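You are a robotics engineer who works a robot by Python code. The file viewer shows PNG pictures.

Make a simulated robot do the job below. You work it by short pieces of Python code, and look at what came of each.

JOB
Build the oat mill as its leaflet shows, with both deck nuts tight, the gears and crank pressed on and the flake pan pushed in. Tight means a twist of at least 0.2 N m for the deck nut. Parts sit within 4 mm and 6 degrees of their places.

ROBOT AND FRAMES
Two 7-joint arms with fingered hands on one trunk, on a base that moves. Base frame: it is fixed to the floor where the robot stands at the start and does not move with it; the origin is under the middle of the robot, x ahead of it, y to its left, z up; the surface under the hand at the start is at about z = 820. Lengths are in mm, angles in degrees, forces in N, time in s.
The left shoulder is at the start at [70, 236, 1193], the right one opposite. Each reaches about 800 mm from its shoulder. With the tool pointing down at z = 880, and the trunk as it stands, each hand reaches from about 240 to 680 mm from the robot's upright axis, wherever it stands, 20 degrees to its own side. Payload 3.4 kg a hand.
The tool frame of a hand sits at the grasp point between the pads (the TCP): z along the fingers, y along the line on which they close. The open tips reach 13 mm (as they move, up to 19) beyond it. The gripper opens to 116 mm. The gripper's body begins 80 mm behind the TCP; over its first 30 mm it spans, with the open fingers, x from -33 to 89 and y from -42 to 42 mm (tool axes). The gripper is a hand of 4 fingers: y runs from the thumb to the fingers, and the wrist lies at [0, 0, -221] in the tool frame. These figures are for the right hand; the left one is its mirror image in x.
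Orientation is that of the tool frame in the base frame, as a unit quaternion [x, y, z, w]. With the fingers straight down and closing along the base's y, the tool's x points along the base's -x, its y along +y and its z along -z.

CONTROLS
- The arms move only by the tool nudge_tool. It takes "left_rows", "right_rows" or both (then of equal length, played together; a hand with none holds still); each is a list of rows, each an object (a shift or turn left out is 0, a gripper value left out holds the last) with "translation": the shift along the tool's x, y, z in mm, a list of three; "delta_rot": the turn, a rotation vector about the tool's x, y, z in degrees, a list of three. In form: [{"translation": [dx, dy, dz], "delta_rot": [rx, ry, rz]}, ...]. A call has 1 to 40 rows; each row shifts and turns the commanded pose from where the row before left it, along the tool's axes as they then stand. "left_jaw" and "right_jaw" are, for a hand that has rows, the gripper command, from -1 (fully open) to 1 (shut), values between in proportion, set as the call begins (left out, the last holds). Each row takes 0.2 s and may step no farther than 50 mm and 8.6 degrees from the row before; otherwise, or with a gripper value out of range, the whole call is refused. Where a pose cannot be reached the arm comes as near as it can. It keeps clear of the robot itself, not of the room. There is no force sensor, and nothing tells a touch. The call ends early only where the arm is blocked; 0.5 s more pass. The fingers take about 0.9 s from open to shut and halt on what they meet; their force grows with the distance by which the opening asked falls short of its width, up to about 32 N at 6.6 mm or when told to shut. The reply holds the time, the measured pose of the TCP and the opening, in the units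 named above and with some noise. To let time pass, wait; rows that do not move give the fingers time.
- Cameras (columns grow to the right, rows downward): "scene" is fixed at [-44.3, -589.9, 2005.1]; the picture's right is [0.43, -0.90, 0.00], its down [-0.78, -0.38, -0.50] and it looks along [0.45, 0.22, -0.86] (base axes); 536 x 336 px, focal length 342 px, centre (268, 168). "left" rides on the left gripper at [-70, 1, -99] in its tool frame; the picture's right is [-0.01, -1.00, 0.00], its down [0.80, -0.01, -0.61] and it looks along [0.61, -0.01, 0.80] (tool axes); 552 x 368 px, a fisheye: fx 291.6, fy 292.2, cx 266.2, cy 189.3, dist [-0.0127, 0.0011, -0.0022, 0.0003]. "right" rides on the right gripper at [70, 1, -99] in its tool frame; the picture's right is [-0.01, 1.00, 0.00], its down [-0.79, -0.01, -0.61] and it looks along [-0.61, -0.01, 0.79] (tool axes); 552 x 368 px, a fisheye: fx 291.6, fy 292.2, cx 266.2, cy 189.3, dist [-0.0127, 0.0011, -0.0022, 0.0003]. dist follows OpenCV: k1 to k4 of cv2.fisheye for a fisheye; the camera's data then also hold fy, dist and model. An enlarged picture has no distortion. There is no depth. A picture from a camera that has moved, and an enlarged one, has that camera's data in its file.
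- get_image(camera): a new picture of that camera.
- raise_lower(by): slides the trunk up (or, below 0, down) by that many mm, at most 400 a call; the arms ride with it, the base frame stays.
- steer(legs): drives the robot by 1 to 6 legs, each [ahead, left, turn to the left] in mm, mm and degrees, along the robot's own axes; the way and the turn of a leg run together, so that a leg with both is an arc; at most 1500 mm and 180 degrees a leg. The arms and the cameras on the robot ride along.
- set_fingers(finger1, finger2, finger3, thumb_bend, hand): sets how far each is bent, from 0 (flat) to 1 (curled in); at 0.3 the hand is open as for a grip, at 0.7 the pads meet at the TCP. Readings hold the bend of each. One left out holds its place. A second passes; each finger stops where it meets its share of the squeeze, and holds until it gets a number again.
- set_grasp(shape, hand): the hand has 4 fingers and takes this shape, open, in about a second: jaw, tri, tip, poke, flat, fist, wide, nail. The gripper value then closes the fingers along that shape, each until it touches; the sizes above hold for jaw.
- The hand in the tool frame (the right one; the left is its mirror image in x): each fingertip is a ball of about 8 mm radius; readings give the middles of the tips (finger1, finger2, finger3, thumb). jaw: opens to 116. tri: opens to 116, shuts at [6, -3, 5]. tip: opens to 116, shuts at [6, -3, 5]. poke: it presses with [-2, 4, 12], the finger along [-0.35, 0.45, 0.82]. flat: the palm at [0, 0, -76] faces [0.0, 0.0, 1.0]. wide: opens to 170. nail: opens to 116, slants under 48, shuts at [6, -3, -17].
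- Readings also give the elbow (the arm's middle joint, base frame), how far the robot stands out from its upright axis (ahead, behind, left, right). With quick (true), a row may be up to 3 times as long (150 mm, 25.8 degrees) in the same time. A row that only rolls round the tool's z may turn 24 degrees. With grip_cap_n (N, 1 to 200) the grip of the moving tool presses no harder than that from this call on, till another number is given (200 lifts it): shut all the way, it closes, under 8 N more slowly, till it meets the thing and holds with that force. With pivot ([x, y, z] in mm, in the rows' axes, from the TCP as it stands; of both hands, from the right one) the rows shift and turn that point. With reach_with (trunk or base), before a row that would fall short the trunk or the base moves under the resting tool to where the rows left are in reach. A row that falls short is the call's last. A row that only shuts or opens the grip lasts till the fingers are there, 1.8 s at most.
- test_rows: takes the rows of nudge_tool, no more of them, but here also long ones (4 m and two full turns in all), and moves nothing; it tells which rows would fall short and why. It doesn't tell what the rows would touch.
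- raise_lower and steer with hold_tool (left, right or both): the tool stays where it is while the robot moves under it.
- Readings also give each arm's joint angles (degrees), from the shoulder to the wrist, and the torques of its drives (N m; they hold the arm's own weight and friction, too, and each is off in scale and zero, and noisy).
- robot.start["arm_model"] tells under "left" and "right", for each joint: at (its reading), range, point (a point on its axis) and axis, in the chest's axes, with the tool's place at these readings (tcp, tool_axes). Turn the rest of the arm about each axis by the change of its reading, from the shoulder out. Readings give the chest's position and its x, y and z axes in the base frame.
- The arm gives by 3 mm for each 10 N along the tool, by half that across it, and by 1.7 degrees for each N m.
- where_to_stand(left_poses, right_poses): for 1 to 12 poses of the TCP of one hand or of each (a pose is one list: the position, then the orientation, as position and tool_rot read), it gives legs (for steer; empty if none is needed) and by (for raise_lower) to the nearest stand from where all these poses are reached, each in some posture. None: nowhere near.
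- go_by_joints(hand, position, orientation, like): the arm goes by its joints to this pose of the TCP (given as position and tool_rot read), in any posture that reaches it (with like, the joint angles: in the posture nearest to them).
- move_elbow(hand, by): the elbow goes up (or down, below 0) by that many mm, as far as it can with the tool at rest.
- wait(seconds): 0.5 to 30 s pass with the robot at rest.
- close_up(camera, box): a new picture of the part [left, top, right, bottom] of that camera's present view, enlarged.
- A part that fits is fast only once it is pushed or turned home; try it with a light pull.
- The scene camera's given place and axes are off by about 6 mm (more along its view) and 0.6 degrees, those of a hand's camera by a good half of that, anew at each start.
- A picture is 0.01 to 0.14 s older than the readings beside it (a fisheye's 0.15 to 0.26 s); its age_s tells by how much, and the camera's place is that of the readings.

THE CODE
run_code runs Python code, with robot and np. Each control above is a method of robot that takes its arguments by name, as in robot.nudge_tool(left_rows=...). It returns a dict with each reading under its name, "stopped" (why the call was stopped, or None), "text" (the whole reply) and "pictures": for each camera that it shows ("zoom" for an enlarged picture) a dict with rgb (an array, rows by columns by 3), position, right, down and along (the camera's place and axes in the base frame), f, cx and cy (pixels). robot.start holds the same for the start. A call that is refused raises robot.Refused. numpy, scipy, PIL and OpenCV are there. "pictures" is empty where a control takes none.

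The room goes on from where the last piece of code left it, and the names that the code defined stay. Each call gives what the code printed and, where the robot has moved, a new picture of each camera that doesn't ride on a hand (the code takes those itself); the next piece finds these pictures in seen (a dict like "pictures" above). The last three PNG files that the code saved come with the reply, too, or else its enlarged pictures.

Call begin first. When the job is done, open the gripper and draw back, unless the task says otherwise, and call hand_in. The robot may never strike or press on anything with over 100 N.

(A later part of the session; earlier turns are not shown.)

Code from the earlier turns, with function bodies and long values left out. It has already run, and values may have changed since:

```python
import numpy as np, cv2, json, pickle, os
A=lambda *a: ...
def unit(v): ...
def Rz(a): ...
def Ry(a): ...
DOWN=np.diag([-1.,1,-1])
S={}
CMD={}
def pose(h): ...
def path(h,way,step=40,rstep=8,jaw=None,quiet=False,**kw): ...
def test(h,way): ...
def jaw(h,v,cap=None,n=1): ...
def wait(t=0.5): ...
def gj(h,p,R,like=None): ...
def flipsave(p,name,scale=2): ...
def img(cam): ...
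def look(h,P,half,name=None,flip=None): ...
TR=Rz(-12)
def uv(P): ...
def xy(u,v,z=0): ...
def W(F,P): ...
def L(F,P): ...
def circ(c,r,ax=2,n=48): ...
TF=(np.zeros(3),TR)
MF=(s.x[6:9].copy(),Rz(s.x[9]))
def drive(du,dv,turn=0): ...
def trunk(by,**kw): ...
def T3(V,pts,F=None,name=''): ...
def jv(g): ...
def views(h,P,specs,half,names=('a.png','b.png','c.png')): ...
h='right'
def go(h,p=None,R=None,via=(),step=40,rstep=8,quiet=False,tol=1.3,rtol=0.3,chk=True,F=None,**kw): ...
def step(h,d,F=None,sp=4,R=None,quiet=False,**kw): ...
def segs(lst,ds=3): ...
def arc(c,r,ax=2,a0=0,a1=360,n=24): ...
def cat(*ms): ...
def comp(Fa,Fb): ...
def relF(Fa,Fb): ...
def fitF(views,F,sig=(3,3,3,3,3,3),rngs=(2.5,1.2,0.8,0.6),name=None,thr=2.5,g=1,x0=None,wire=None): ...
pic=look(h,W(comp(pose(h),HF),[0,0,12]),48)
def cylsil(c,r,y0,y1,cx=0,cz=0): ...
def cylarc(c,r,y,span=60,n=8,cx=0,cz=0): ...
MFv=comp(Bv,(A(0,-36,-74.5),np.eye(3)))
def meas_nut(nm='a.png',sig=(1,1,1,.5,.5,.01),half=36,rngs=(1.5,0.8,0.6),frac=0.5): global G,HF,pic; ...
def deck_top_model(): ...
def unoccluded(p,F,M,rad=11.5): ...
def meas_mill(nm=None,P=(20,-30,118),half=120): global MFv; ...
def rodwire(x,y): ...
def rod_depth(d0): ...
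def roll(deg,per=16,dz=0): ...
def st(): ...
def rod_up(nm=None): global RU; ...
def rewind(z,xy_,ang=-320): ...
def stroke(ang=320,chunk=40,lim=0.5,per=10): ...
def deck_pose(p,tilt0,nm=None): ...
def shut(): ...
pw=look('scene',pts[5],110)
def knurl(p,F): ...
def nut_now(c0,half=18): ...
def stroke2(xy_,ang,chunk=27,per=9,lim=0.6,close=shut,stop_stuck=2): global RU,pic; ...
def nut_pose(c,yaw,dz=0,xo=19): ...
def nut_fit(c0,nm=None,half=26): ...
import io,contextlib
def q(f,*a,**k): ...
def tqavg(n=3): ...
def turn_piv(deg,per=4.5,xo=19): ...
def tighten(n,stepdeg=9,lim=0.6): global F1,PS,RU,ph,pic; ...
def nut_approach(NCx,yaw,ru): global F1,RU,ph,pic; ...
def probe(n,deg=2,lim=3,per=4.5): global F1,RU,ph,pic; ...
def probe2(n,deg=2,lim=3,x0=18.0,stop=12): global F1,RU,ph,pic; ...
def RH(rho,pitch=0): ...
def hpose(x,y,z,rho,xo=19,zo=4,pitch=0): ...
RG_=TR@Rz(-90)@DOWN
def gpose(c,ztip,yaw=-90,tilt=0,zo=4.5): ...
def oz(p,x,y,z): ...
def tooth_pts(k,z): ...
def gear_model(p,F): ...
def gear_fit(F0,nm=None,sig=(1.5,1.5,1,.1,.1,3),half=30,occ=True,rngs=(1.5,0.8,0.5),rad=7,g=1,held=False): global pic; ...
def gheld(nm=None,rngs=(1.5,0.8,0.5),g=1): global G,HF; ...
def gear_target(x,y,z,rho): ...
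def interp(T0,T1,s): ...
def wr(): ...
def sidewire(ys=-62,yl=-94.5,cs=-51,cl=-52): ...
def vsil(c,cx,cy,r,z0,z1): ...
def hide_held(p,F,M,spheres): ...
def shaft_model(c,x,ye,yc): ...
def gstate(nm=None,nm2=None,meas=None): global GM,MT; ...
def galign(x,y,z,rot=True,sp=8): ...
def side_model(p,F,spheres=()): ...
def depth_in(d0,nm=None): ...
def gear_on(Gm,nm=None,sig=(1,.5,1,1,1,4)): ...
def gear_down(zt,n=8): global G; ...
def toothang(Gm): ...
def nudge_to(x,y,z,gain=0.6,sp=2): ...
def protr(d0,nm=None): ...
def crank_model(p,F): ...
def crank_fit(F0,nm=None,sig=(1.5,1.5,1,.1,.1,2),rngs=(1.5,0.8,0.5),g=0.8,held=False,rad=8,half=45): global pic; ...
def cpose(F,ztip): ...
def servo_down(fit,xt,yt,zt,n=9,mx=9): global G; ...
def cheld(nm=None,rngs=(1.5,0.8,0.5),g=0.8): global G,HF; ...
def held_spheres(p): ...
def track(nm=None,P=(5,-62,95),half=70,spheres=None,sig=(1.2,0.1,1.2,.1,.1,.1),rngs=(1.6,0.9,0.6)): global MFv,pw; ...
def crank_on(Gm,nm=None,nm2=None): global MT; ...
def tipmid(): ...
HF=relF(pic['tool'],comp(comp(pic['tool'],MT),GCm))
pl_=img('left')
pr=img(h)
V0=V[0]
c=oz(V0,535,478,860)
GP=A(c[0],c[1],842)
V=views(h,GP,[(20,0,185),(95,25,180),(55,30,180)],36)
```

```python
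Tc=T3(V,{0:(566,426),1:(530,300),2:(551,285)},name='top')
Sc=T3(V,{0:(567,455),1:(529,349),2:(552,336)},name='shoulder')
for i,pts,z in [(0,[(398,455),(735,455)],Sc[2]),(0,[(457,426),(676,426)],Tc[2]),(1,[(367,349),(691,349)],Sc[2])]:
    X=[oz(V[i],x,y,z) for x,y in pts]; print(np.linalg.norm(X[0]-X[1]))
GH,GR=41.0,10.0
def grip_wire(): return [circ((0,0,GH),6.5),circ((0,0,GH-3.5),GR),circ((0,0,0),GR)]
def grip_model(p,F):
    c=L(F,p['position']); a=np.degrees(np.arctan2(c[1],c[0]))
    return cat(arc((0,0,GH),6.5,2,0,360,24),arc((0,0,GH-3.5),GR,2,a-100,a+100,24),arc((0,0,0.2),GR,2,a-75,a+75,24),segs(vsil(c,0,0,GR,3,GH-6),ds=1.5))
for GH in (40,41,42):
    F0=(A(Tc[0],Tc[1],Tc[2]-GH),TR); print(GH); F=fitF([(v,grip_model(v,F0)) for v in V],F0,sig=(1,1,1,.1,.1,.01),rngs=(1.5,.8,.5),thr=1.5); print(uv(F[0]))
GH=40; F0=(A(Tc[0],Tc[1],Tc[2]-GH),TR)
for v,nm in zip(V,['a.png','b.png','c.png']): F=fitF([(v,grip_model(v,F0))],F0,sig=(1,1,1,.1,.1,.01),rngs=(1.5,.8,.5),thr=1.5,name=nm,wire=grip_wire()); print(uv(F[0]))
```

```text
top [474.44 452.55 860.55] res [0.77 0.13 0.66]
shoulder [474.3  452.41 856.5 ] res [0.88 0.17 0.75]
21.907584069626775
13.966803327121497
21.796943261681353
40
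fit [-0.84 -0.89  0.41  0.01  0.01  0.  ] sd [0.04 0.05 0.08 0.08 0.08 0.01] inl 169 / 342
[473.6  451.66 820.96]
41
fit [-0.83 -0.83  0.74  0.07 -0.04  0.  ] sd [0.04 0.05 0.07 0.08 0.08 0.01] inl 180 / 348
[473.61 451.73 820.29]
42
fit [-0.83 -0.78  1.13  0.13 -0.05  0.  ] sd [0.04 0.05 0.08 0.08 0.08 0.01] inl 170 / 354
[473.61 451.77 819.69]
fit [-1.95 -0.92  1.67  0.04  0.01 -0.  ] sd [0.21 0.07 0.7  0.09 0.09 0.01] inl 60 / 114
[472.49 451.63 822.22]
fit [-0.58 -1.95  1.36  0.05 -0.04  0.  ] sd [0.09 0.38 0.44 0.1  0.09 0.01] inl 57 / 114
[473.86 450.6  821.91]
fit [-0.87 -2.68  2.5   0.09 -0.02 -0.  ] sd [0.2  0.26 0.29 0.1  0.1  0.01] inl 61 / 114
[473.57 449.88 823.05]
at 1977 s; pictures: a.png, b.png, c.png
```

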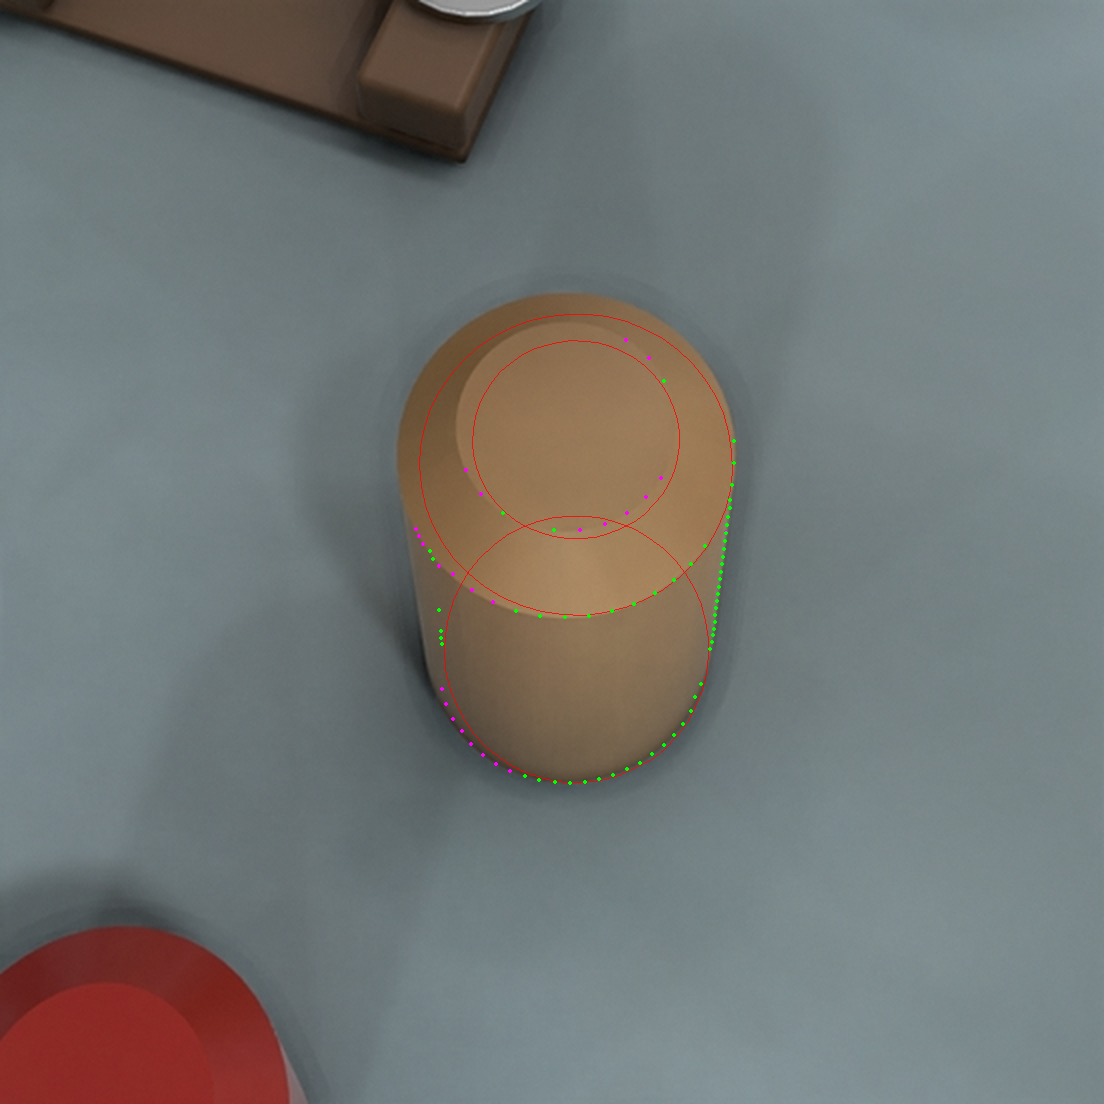

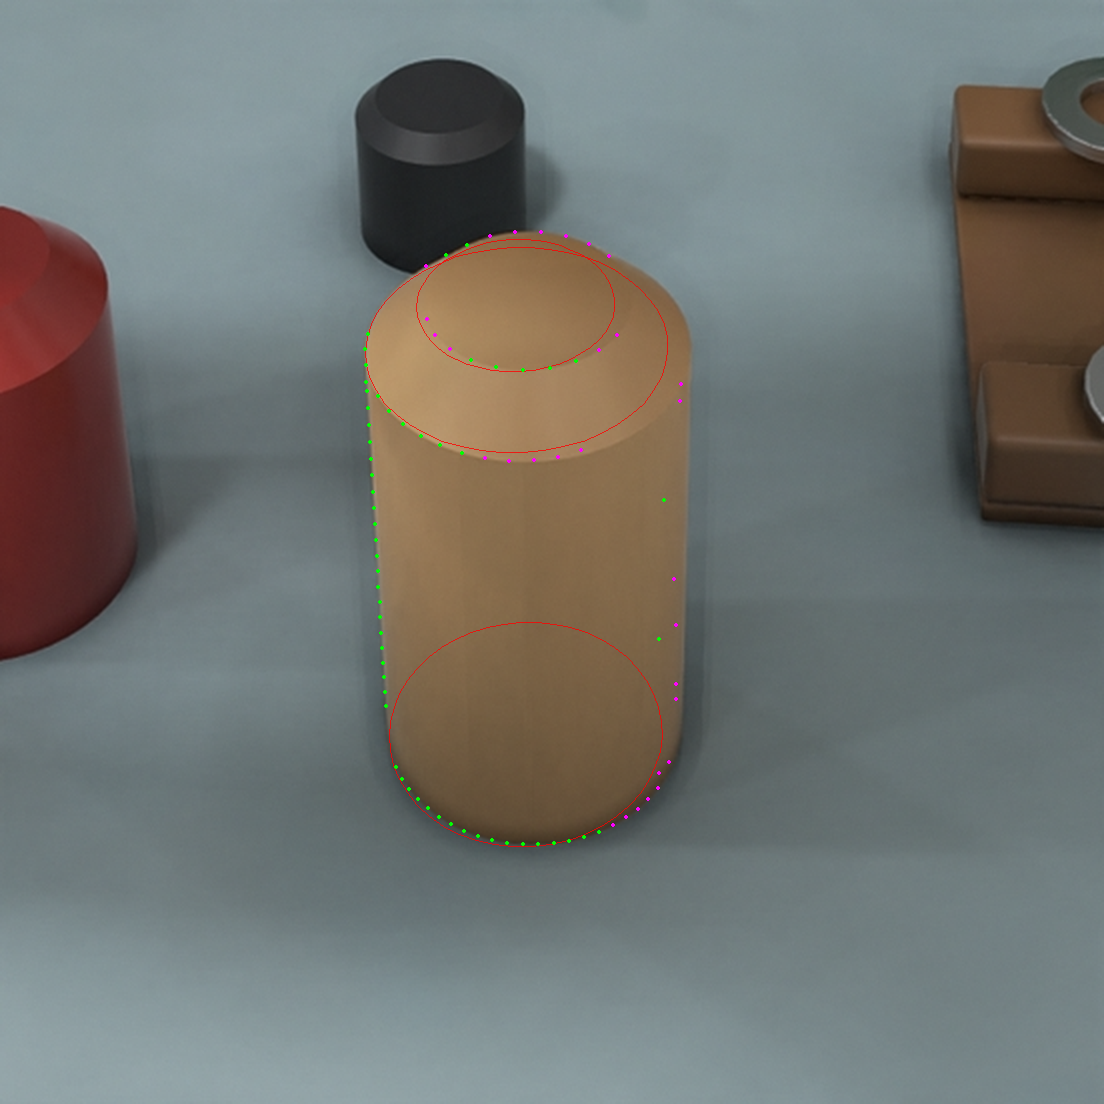

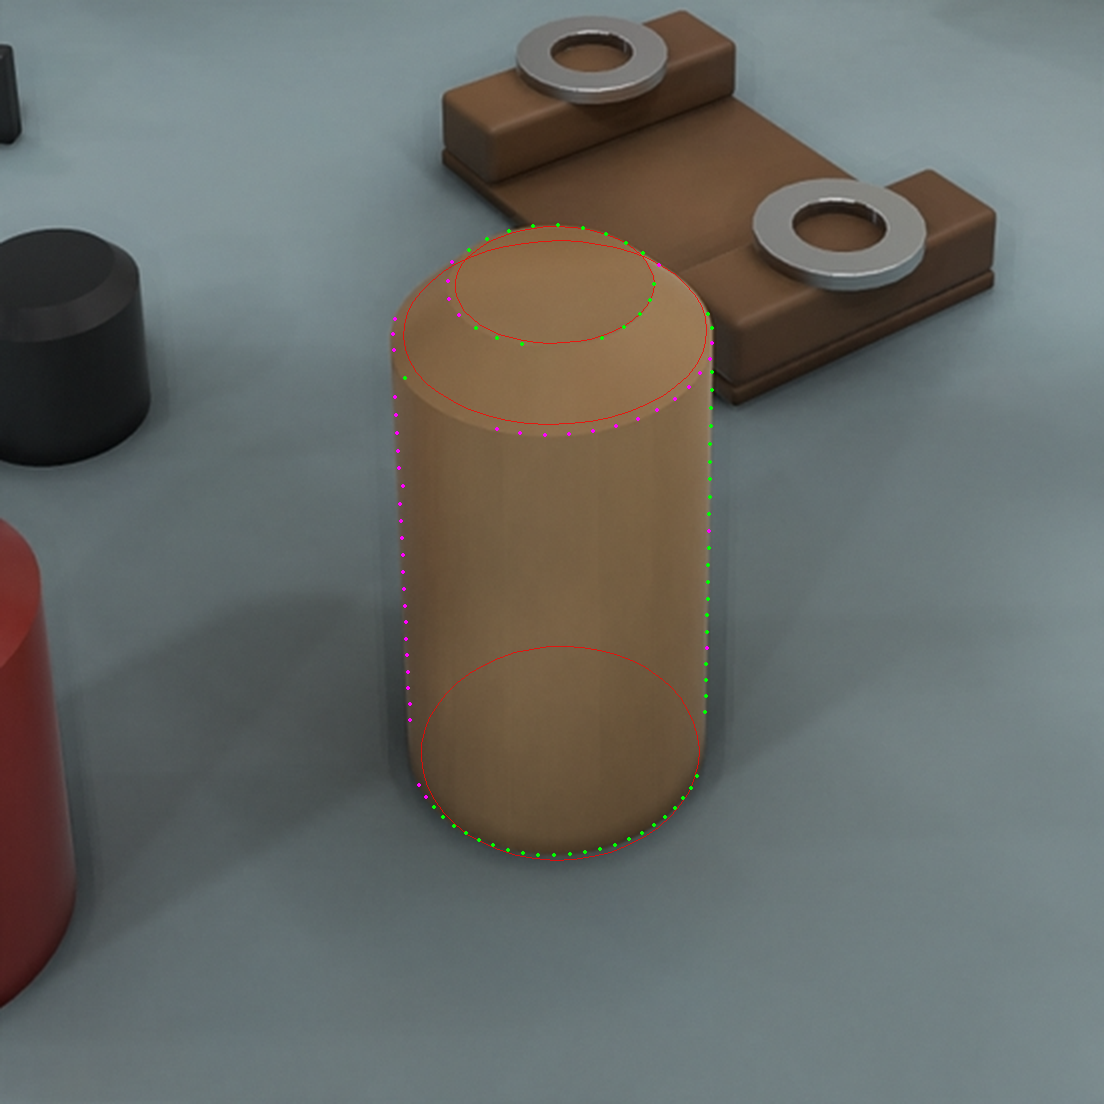

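```python
GH,GR=40.0,11.0
def grip_wire(): return [circ((0,0,GH),7),circ((0,0,GH-4),GR),circ((0,0,0),GR)]
def grip_model(p,F):
    c=L(F,p['position']); a=np.degrees(np.arctan2(c[1],c[0]))
    return cat(arc((0,0,GH),7,2,0,360,24),arc((0,0,GH-4),GR,2,a-100,a+100,24),arc((0,0,0.1),GR,2,a-75,a+75,24),segs(vsil(c,0,0,GR,2,GH-6),ds=1.5))
F0=(A(Tc[0],Tc[1],Tc[2]-GH),TR)
for v in V: F=fitF([(v,grip_model(v,F0))],F0,sig=(1.5,1.5,1.5,.1,.1,.01),rngs=(1.5,.8,.5),thr=1.5); print(uv(F[0]))
print('red top',T3(V[:2],{0:(105,1085),1:(-40,262)}))
def grip_fit(F0,nm=None,sig=(1.5,1.5,1.5,.1,.1,.01),rngs=(1.5,0.8,0.5),g=0.9,held=False,half=34):
    global pic
    pic=p=look(h,W(F0,[0,0,20]),half)
    if held: F0=comp(p['tool'],HF)
    return fitF([(p,unoccluded(p,F0,grip_model(p,F0),rad=7.5))],F0,sig=sig,rngs=rngs,name=nm,wire=grip_wire(),thr=1.5,g=g)
G=F0; jaw(h,jv(36),cap=14)
Gt=A(G[0][0],G[0][1],820.5)
go(h,*gpose(Gt,85,yaw=15,tilt=30)); print(S['right_joint angles'])
G=grip_fit(G,'a.png'); print(uv(G[0])); Gt=A(G[0][0],G[0][1],820.5)
flipsave(img(h),'b.png')
```

```text
fit [-0.86  0.18  0.32  0.01  0.06 -0.  ] sd [0.12 0.06 0.41 0.08 0.08 0.01] inl 114 / 116
[473.58 452.74 820.87]
fit [-0.12  0.4  -0.17 -0.02  0.02 -0.  ] sd [0.05 0.22 0.25 0.09 0.08 0.01] inl 111 / 116
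[474.32 452.95 820.39]
fit [ 1.16  0.71 -0.32 -0.02  0.02  0.  ] sd [0.14 0.19 0.22 0.09 0.08 0.01] inl 113 / 116
[475.6  453.27 820.23]
 [430.69 465.68 850.74] res [0.14 0.14]
red top [518.1  365.96 850.74]
right gap 35.1 tips [[18.4, 24.6, 5.0], [-19.3, 26.1, 4.6], [-19.3, -26.2, 4.5], [18.3, -25.9, 4.8]]
right at [488.69 456.89 918.3 ] err [ 0.52  0.66 -0.6 ] rot [-0.4  -0.28 -0.14] gap 35.7 q [ 23  52 -67 129  14 -72 -30] elb [ 256.  146. 1141.]
[23.4, 51.6, -67.3, 128.9, 14.0, -71.5, -30.0]
fit [ 0.45  1.22  0.01 -0.03 -0.   -0.  ] sd [0.21 0.07 0.29 0.08 0.09 0.01] inl 98 / 101
[474.89 453.78 820.57]
at 1983 s; pictures: scene, a.png, b.png
```

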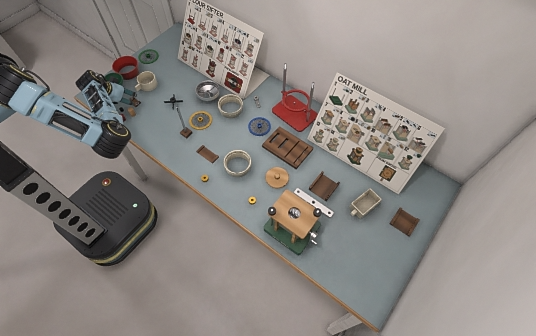

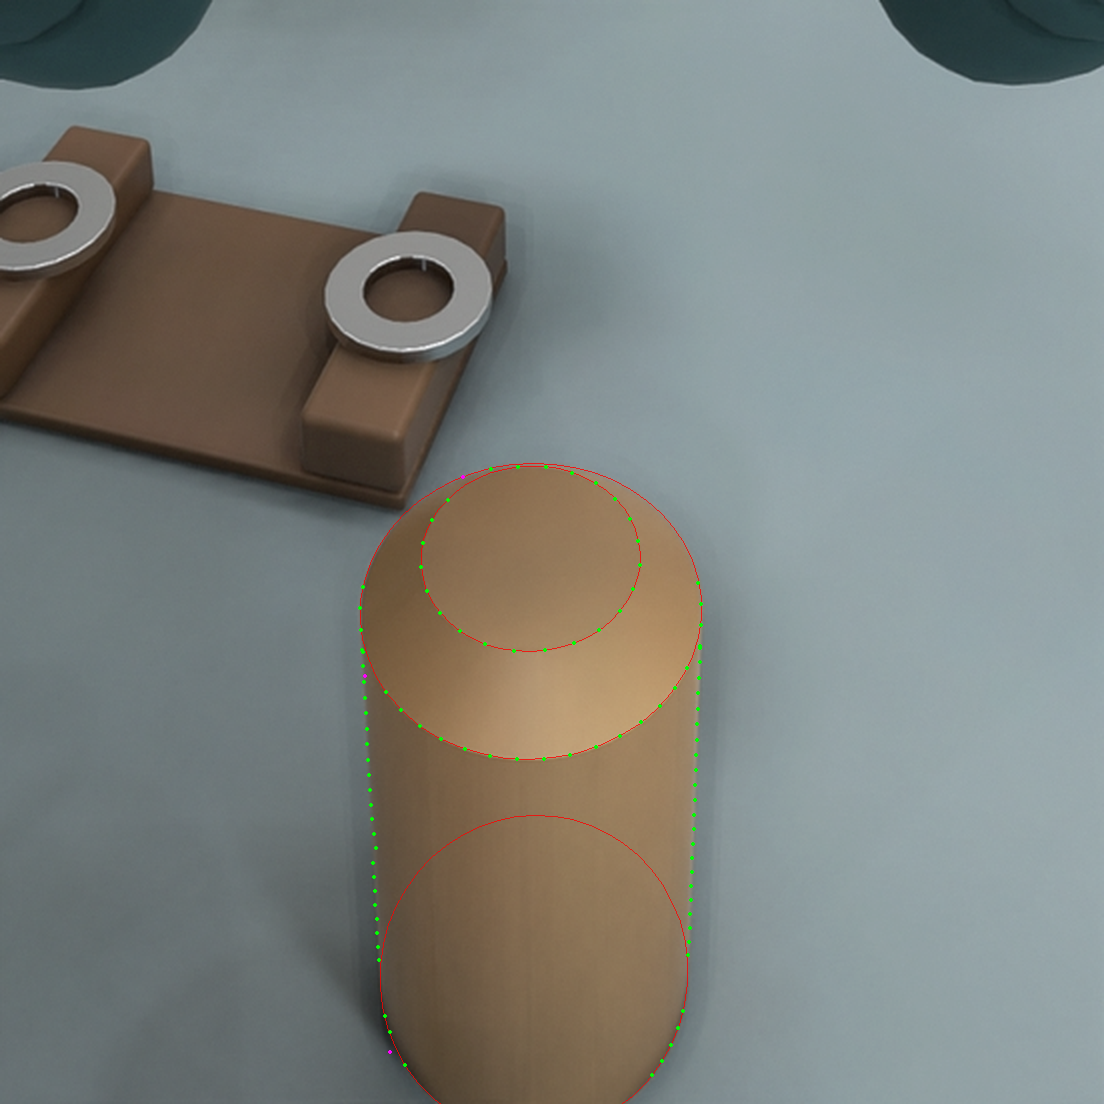

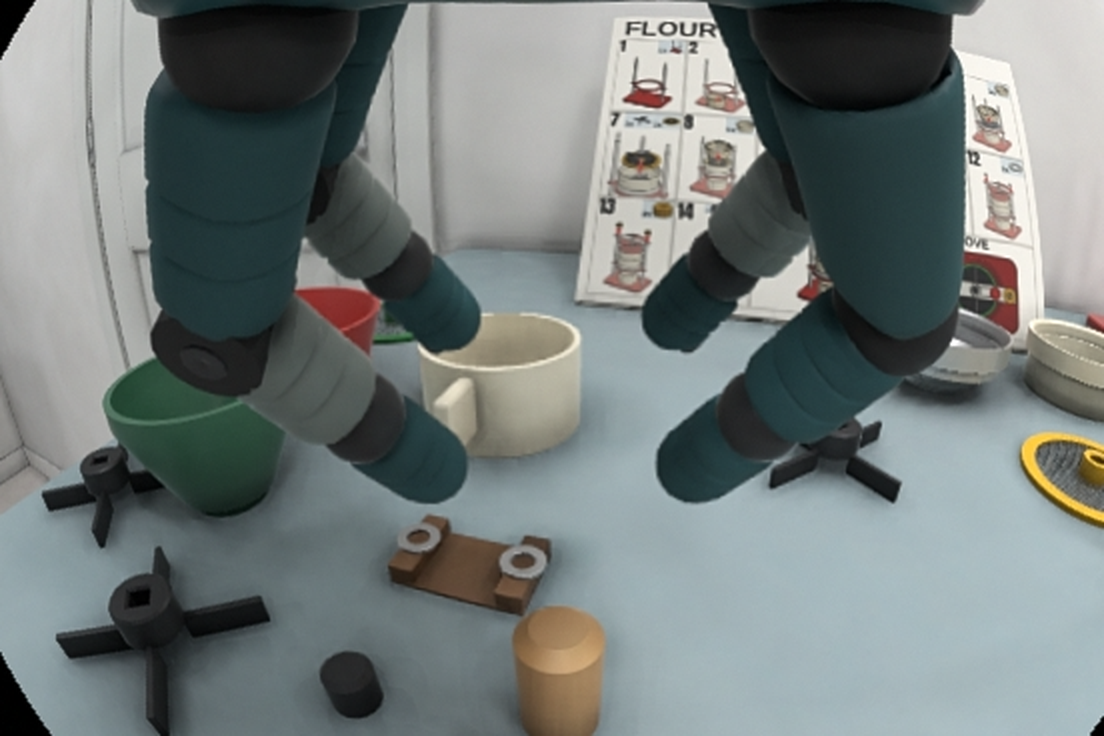

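```python
go(h,*gpose(Gt,45,yaw=15,tilt=30),step=12,quiet=True)
G=grip_fit(G); Gt=A(G[0][0],G[0][1],820.5)
go(h,*gpose(Gt,17,yaw=15,tilt=30),step=8,quiet=True)
def tipm(): T=S[h+'_fingertips']; return (np.array(T[0])+np.array(T[3]))/2
for k in range(4):
    G=q(grip_fit,G,'a.png'); t=L(G,W(pic['tool'],[19,0,4.3])); print('pinch point in grip frame',t)
    if np.hypot(t[0],t[1])<0.7: break
    path(h,[(CMD[h][0]-G[1]@A(t[0]*0.7,t[1]*0.7,0),None)],step=2,quiet=True)
HF=relF(pic['tool'],G)
jaw(h,1.0,cap=14); wait(1)
def wheld(nm=None,rngs=(1.5,0.8,0.5),g=0.9):
    global G,HF
    b=io.StringIO()
    with contextlib.redirect_stdout(b): G=grip_fit(comp(pose(h),HF),nm,sig=(1.5,1.5,1.5,3,3,.01),rngs=rngs,held=True,g=g)
    HF=relF(pic['tool'],G); ax=-HF[1][:,2]; T=S['right_fingertips']
    print('held',HF[0],'axis tilt x,y',np.degrees(np.arcsin(ax[:2])).round(1),'pinch in part',L(HF,tipm()),'tips',T[0],T[3],b.getvalue().split('inl')[-1].strip(),'t',S['clock'])
wheld(rngs=(2,1,.5))
path(h,[(CMD[h][0]+A(0,0,15),None)],step=4,quiet=True); wheld(); wait(1.5); wheld('b.png'); print(uv(G[0]))
```

```text
fit [-0.04 -0.14 -0.38 -0.04  0.02  0.  ] sd [0.15 0.06 0.17 0.08 0.09 0.01] inl 115 / 116
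pinch point in grip frame [-0.54  0.78 17.07]
pinch point in grip frame [-0.47  0.77 17.  ]
pinch point in grip frame [-0.49  0.65 17.04]
pinch point in grip frame [ 0.06 -0.03 17.65]
right gap 14.8 tips [[19.4, 18.6, 4.5], [-19.9, 8.0, 5.0], [-18.7, -8.2, 4.9], [19.5, -17.5, 3.8]]
held [27.57 -0.46 18.55] axis tilt x,y [28.1 -1.2] pinch in part [ 0.66 -0.15 17.49] tips [19.0, 15.6, 3.6] [18.6, -16.4, 3.2] 89 / 92 t 1992.2
held [27.57 -0.43 18.52] axis tilt x,y [28.  -1.2] pinch in part [ 0.7  -0.16 17.47] tips [19.0, 15.6, 3.6] [18.6, -16.4, 3.2] 90 / 93 t 1993.3
held [27.59 -0.43 18.47] axis tilt x,y [28.  -1.2] pinch in part [ 0.74 -0.15 17.43] tips [19.0, 15.6, 3.6] [18.6, -16.4, 3.2] 93 / 93 t 1994.8
[476.   451.99 837.61]
at 1995 s; pictures: scene, a.png, b.png
```

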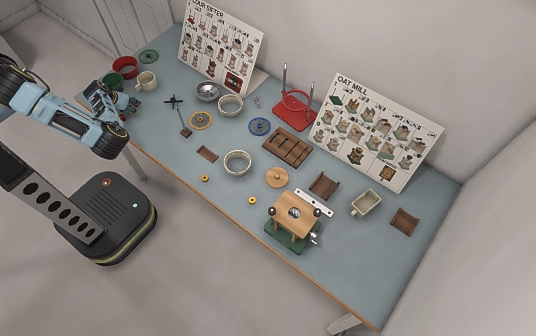

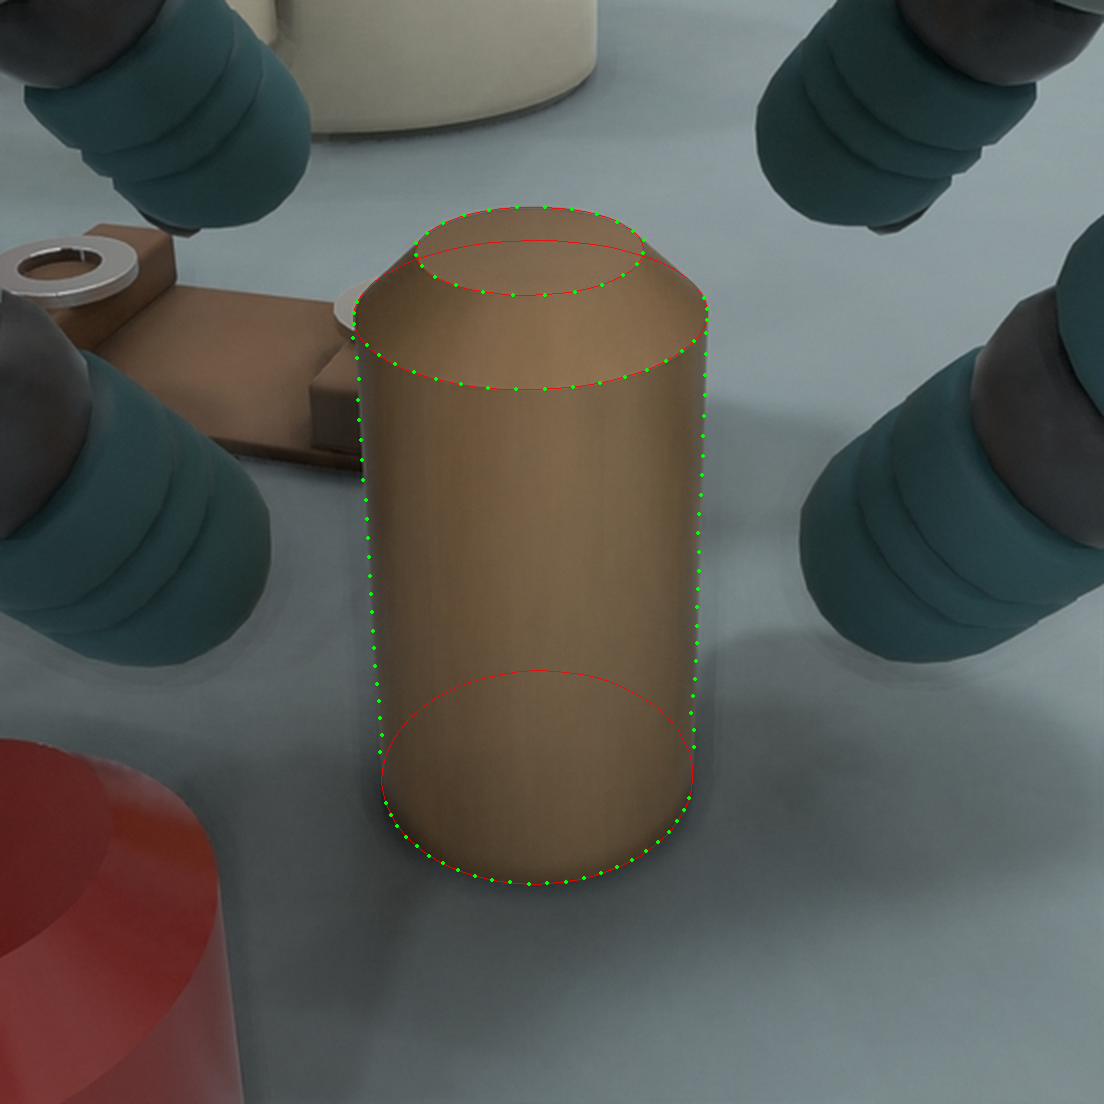

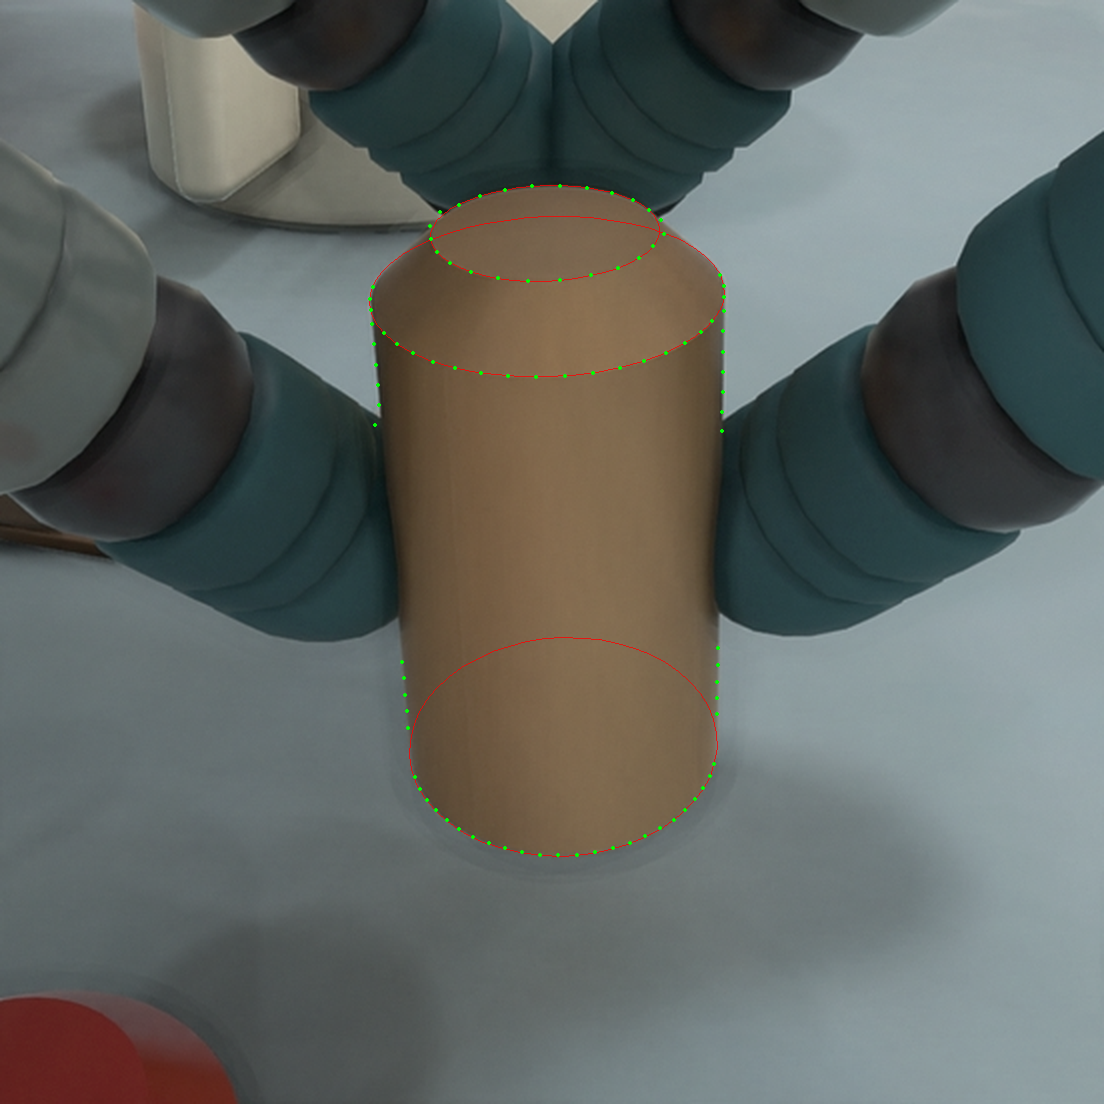

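```python
step(h,A(0,0,80),TF,15)
go(h,xy(490,340,1130),TR@DOWN,via=[(xy(490,420,1030),TR@Ry(-10)@DOWN)],step=30); wheld()
drive(0,-370); x_,y_,hd=S['robot x, y, heading']; P_=uv([x_,y_,0]); drive(101-P_[0],-160-P_[1],-12-hd)
wheld('a.png'); print(S['right_joint angles'])
```

```text
right at [490.96 456.76 946.7 ] err [1.34 0.98 0.8 ] rot [-0.39 -0.14 -0.14] gap 12.3
right at [ 490.79  339.25 1131.  ] err [ 0.79 -0.75  1.  ] rot [-0.23  0.02 -0.29] gap 12.3 q [  62   63  -51  125   87 -108  -33] elb [ 306.  113. 1261.]
held [27.5  -0.57 18.62] axis tilt x,y [28.1  0.1] pinch in part [ 0.56  0.1  17.1 ] tips [18.7, 14.4, 4.3] [19.2, -15.7, 3.3] 87 / 89 t 2000.8
robot uv [104.16 217.  ] -11.0 stands out [437.0, 263.0, 577.0, 544.0] right [ 497.72  -17.5  1130.5 ] left [ 403.97  586.1  1238.4 ]
robot uv [ 105.67 -169.13] -12.0 stands out [437.0, 263.0, 577.0, 544.0] right [ 493.14 -412.99 1130.7 ] left [ 409.41  193.04 1238.4 ]
held [27.49 -0.57 18.67] axis tilt x,y [28.1  0.1] pinch in part [ 0.53  0.09 17.14] tips [18.7, 14.4, 4.3] [19.2, -15.7, 3.3] 87 / 89 t 2007.8
[61.9, 63.5, -51.1, 125.0, 87.1, -107.8, -32.7]
at 2008 s; pictures: scene, a.png
```

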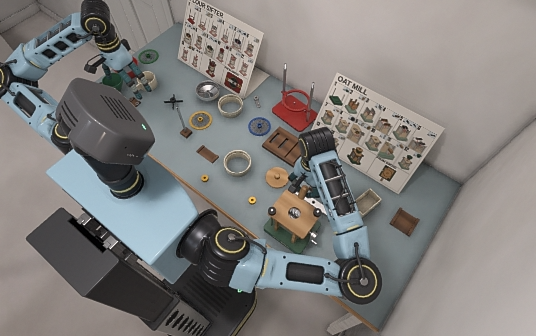

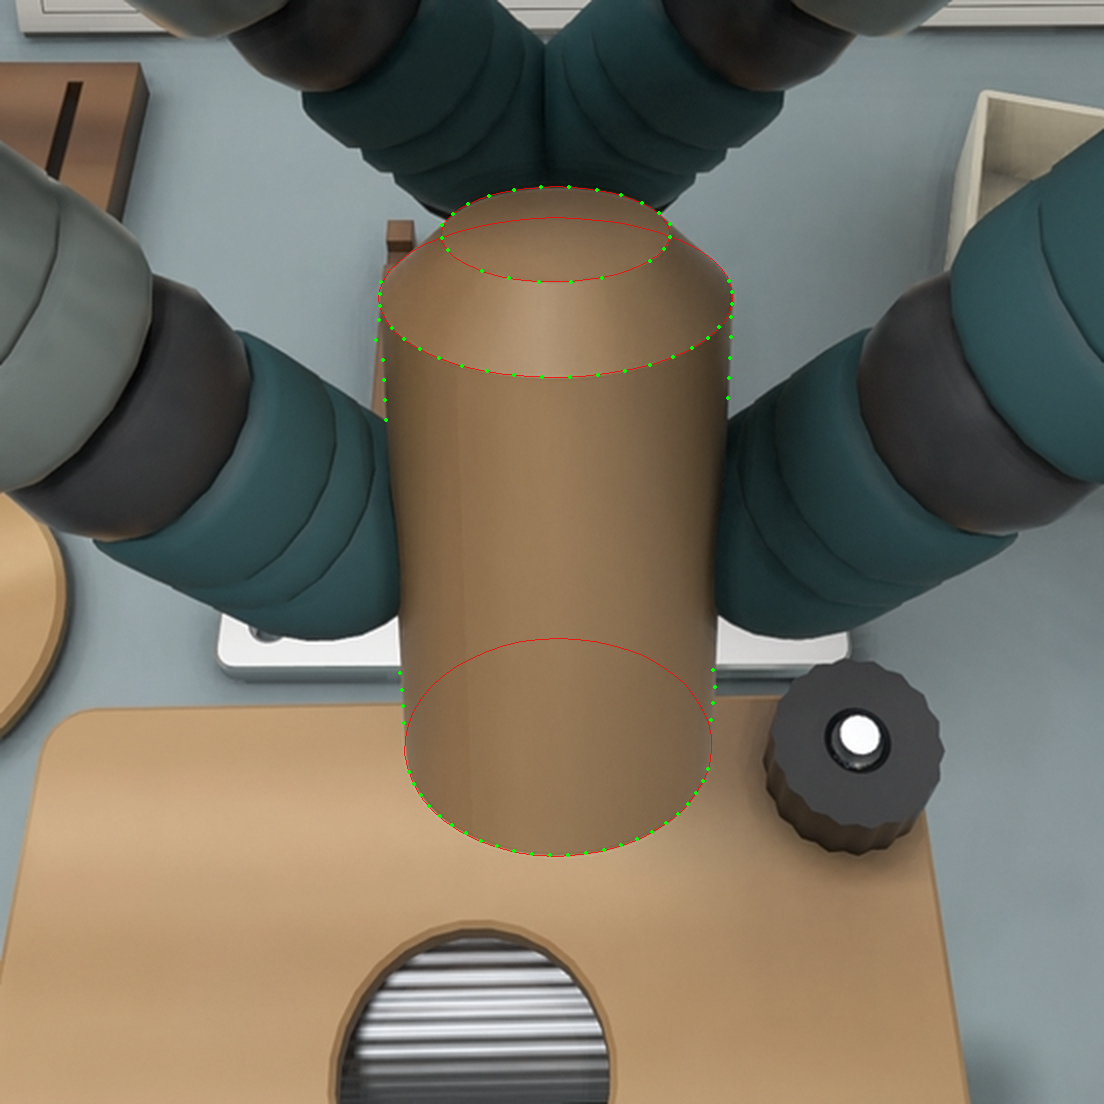

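```python
go(h,xy(490,-570,1060),TR@Rz(-50)@DOWN)
trunk(-110,hold_tool='right')
go(h,xy(475,-570,990),RG_)
PXm,PZm=-16.1,33.3
T1=gear_target(PXm,-128,PZm,0); T1u=(T1[0]+A(0,0,30),T1[1]); print(uv(T1[0]-221*T1[1][:,2]),test(h,[T1u,T1]))
T0=CMD[h]
for s in (0.5,1.0):
    go(h,*interp(T0,T1u,s),rstep=5,quiet=True); wr()
wheld()
go(h,*gear_target(PXm,-128,PZm,0),step=10); wr(); wheld('a.png'); flipsave(img(h),'b.png')
```

```text
right at [ 490.86 -570.1  1057.5 ] err [ 0.86 -0.1  -2.5 ] rot [-0.1   0.06 -0.42] gap 12.3 q [ 47  89 -52 116  87 -85 -14] elb [ 204. -676. 1304.]
chest [ 106.3  -167.25 1204.2 ] right [ 489.96 -570.19 1058.2 ] left [ 409.7   191.67 1128.8 ]
right at [ 474.84 -570.75  989.8 ] err [-0.16 -0.75 -0.2 ] rot [ 0.48 -0.05 -0.18] gap 12.3 q [ 47  94 -47 119  93 -88  26] elb [ 187. -678. 1219.]
[ 456.19 -752.5   972.01] every row is in reach
right fingertips at the last pose, as now bent (base frame): [[345.0, -632.0, 883.0], [332.0, -647.0, 850.0], [322.0, -645.0, 850.0], [315.0, -626.0, 883.0]]
wrist [ 466.85 -677.37 1132.04] elbow [ 175.09 -679.44 1222.4 ] chest 1200.9
wrist [ 457.21 -752.23 1001.02] elbow [ 212.37 -674.48 1167.6 ] chest 1200.9
held [27.58 -0.58 18.77] axis tilt x,y [28.3  0.3] pinch in part [ 0.49  0.15 17.27] tips [18.7, 14.4, 4.3] [19.2, -15.7, 3.3] 88 / 89 t 2026.8
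right at [ 454.47 -556.67  867.4 ] err [-0.03  1.01 -0.69] rot [0.2  0.12 0.18] gap 12.3 q [ 37  81 -73  71 155 -84 -38] elb [ 222. -672. 1152.]
wrist [ 457.89 -751.58  971.52] elbow [ 221.97 -671.52 1152.1 ] chest 1200.9
held [27.59 -0.6  18.8 ] axis tilt x,y [28.3  0.3] pinch in part [ 0.47  0.17 17.3 ] tips [18.7, 14.4, 4.3] [19.2, -15.7, 3.3] 89 / 89 t 2028.4
at 2028 s; pictures: scene, a.png, b.png
```

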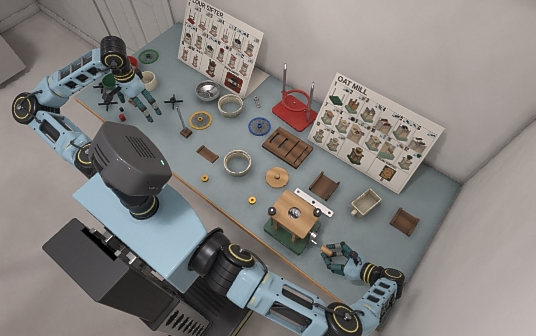

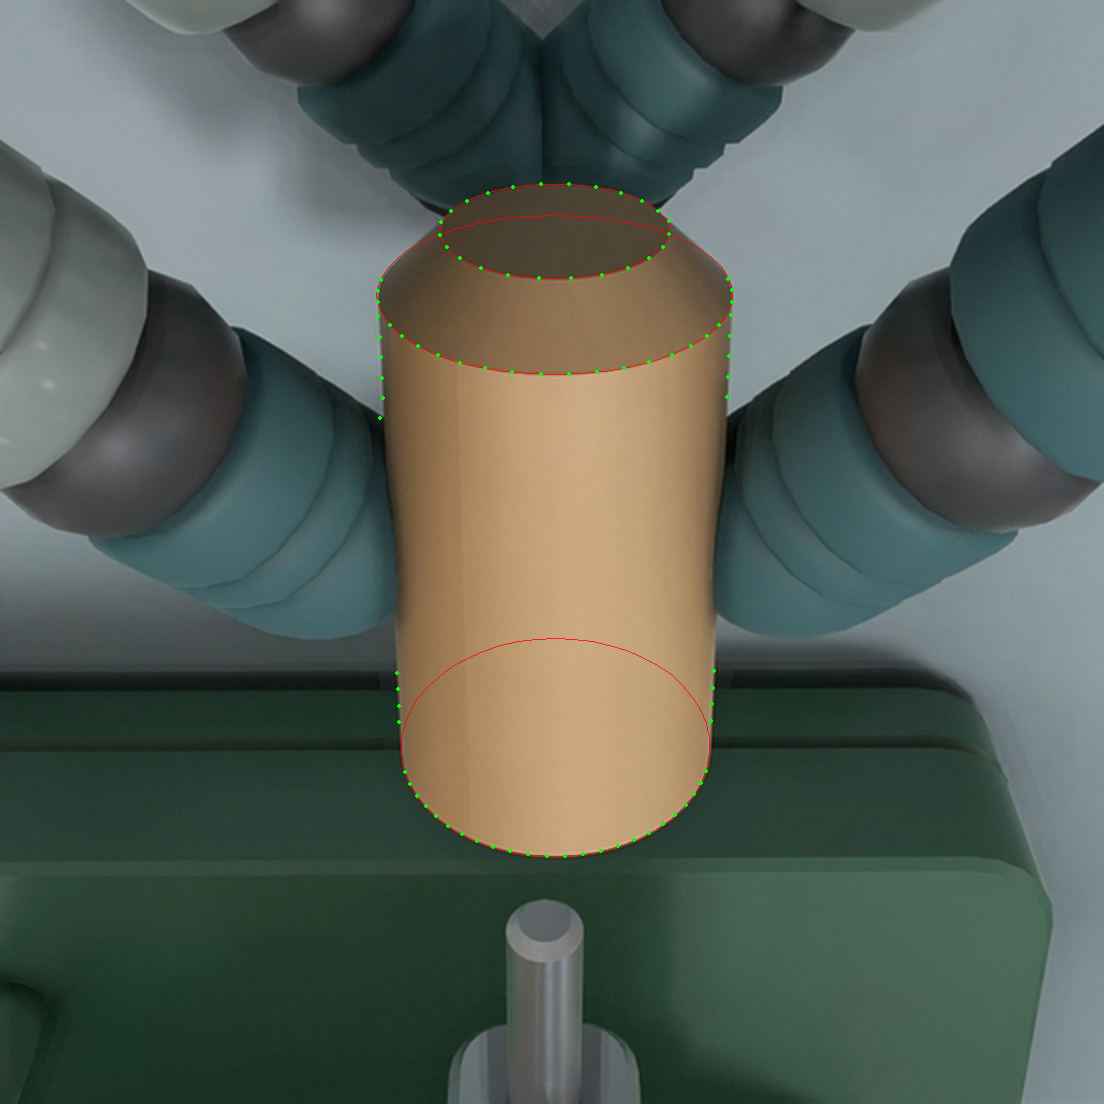

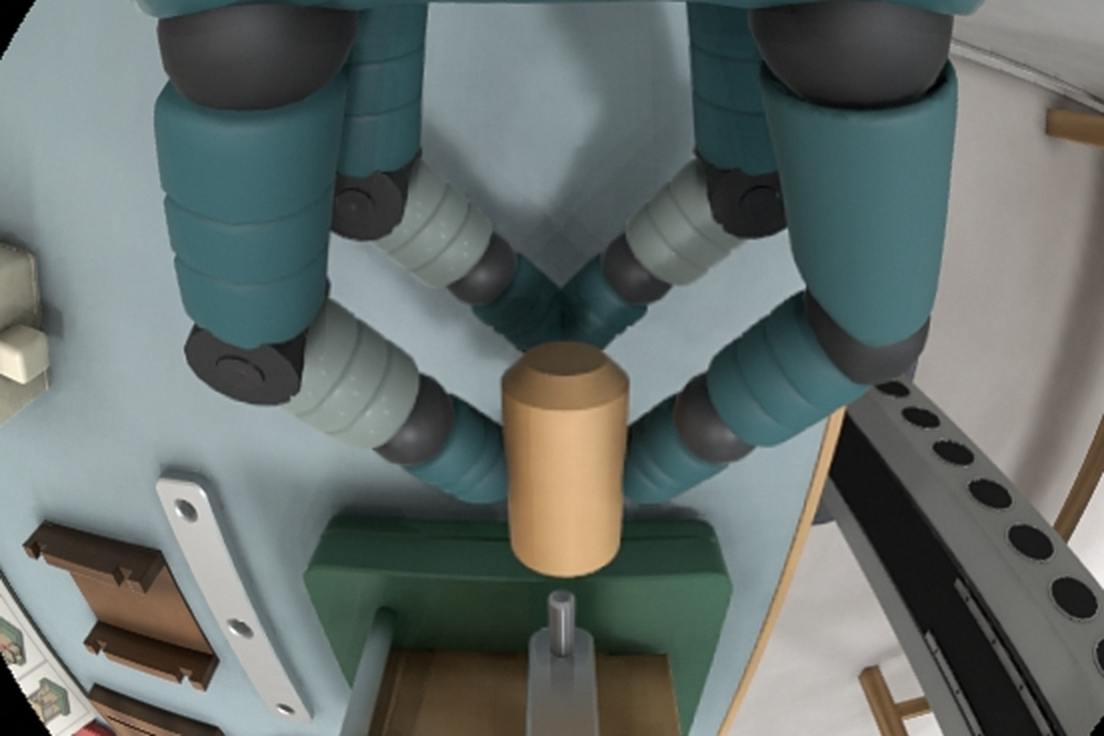

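```python
def low_model(p,F):
    c=L(F,p['position'])
    s=[((-58,-80,-1),(58,-80,-1)),((-58,-79,0),(58,-79,0)),((-70,-68,-1),(-70,-20,-1)),((70,-68,-1),(70,-20,-1)),((-52,-41,3),(-52,-41,40)),((-50,-41,0),(-36,-41,0)),((36,-41,0),(50,-41,0))]+vsil(c,42,-60,4,6,50)
    M=unoccluded(p,F,segs(s,ds=2.0),rad=10); Fh=comp(p['tool'],HF)
    return hide_held(p,F,M,[(W(Fh,[0,0,z]),13.5) for z in range(2,40,6)]+[(W(F,[-16,y,33.3]),5) for y in range(-109,-88,4)]+[(W(F,[-16,-87,z]),10) for z in range(28,90,6)])
LOWW=[np.array([[-70,0,-1],[-70,-80,-1],[70,-80,-1],[70,0,-1.]]),np.array([[-52,-41,60],[-52,-41,0],[52,-41,0],[52,-41,60.]]),np.array([[42,-60,0],[42,-60,60.]])]
def track_low(nm=None):
    global MFv,pw
    pw=look(h,W(MF,[0,-75,20]),80)
    MFv=fitF([(pw,low_model(pw,MF))],MF,sig=(1.5,1.5,1.5,.12,.12,.12),rngs=(1.8,0.9,0.6),name=nm,wire=LOWW,g=0.6); return relF(pw['tool'],MFv)
def pin_model(c): 
    return cat(arc((0,0,0),2,1,0,360,14),cylarc(c,3,1,span=100,n=16),segs(cylsil(c,3,2,15),ds=1.0))
PINW=[circ((0,0,0),2,1),circ((0,1,0),3,1),circ((0,20,0),3,1)]
def pin_ray(P0,MT,nm=None,sig=(1.5,1.5,.05,.01,.01,.01)):
    pv=look(h,W(MF,P0+A(0,6,0)),16); Fv=comp(pv['tool'],MT); F0=comp(Fv,(P0,np.eye(3))); Fh=comp(pv['tool'],HF)
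    M=hide_held(pv,F0,pin_model(L(F0,pv['position'])),[(W(Fh,[0,0,z]),11.5) for z in range(0,40,5)])
    F=fitF([(pv,M)],F0,sig=sig,rngs=(1.6,0.8,0.4),thr=1.2,name=nm,wire=PINW,g=0.8); return L(Fv,pv['position']),L(Fv,F[0])
RAYS=[]; P0=A(-16.1,-108.5,33.3)
for k,dx in enumerate((0,38,-76)):
    if dx: step(h,A(dx,0,0),MF,15,quiet=True); wait(0.5)
    MT=track_low('a.png' if k==0 else 'c.png'); c,e=pin_ray(P0,MT,'b.png'); print('cam',c,'pin',e); RAYS.append((c,unit(e-c)))
Am=sum(np.eye(3)-np.outer(d,d) for c,d in RAYS); bm=sum((np.eye(3)-np.outer(d,d))@c for c,d in RAYS); PIN=np.linalg.solve(Am,bm); print('pin end',PIN,[round(float(np.linalg.norm(np.cross(PIN-c,d))),2) for c,d in RAYS])
```

```text
fit [ 0.06  1.25 -0.93  0.07  0.09  0.05] sd [0.05 0.09 0.1  0.1  0.04 0.06] inl 197 / 220
fit [ 0.3  -0.68 -0.   -0.    0.   -0.  ] sd [0.04 0.12 0.05 0.01 0.01 0.01] inl 53 / 54
cam [ -16.44 -208.21  122.57] pin [ -15.8  -109.18   33.3 ]
fit [-0.41  0.79 -1.07  0.06  0.02 -0.04] sd [0.05 0.1  0.11 0.11 0.04 0.06] inl 181 / 206
fit [ 0.37 -0.63 -0.   -0.    0.   -0.  ] sd [0.05 0.1  0.05 0.01 0.01 0.01] inl 57 / 58
cam [  20.59 -207.27  123.14] pin [ -15.73 -109.13   33.3 ]
fit [ 0.01  0.65 -0.18  0.12 -0.05 -0.08] sd [0.07 0.1  0.11 0.1  0.05 0.07] inl 201 / 223
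fit [ 0.14 -0.66 -0.    0.    0.   -0.  ] sd [0.05 0.1  0.05 0.01 0.01 0.01] inl 58 / 58
cam [ -52.86 -207.35  121.59] pin [ -15.96 -109.16   33.3 ]
pin end [ -15.83 -108.84   33.01] [0.03, 0.02, 0.02]
at 2033 s; pictures: scene, a.png, c.png, b.png
```

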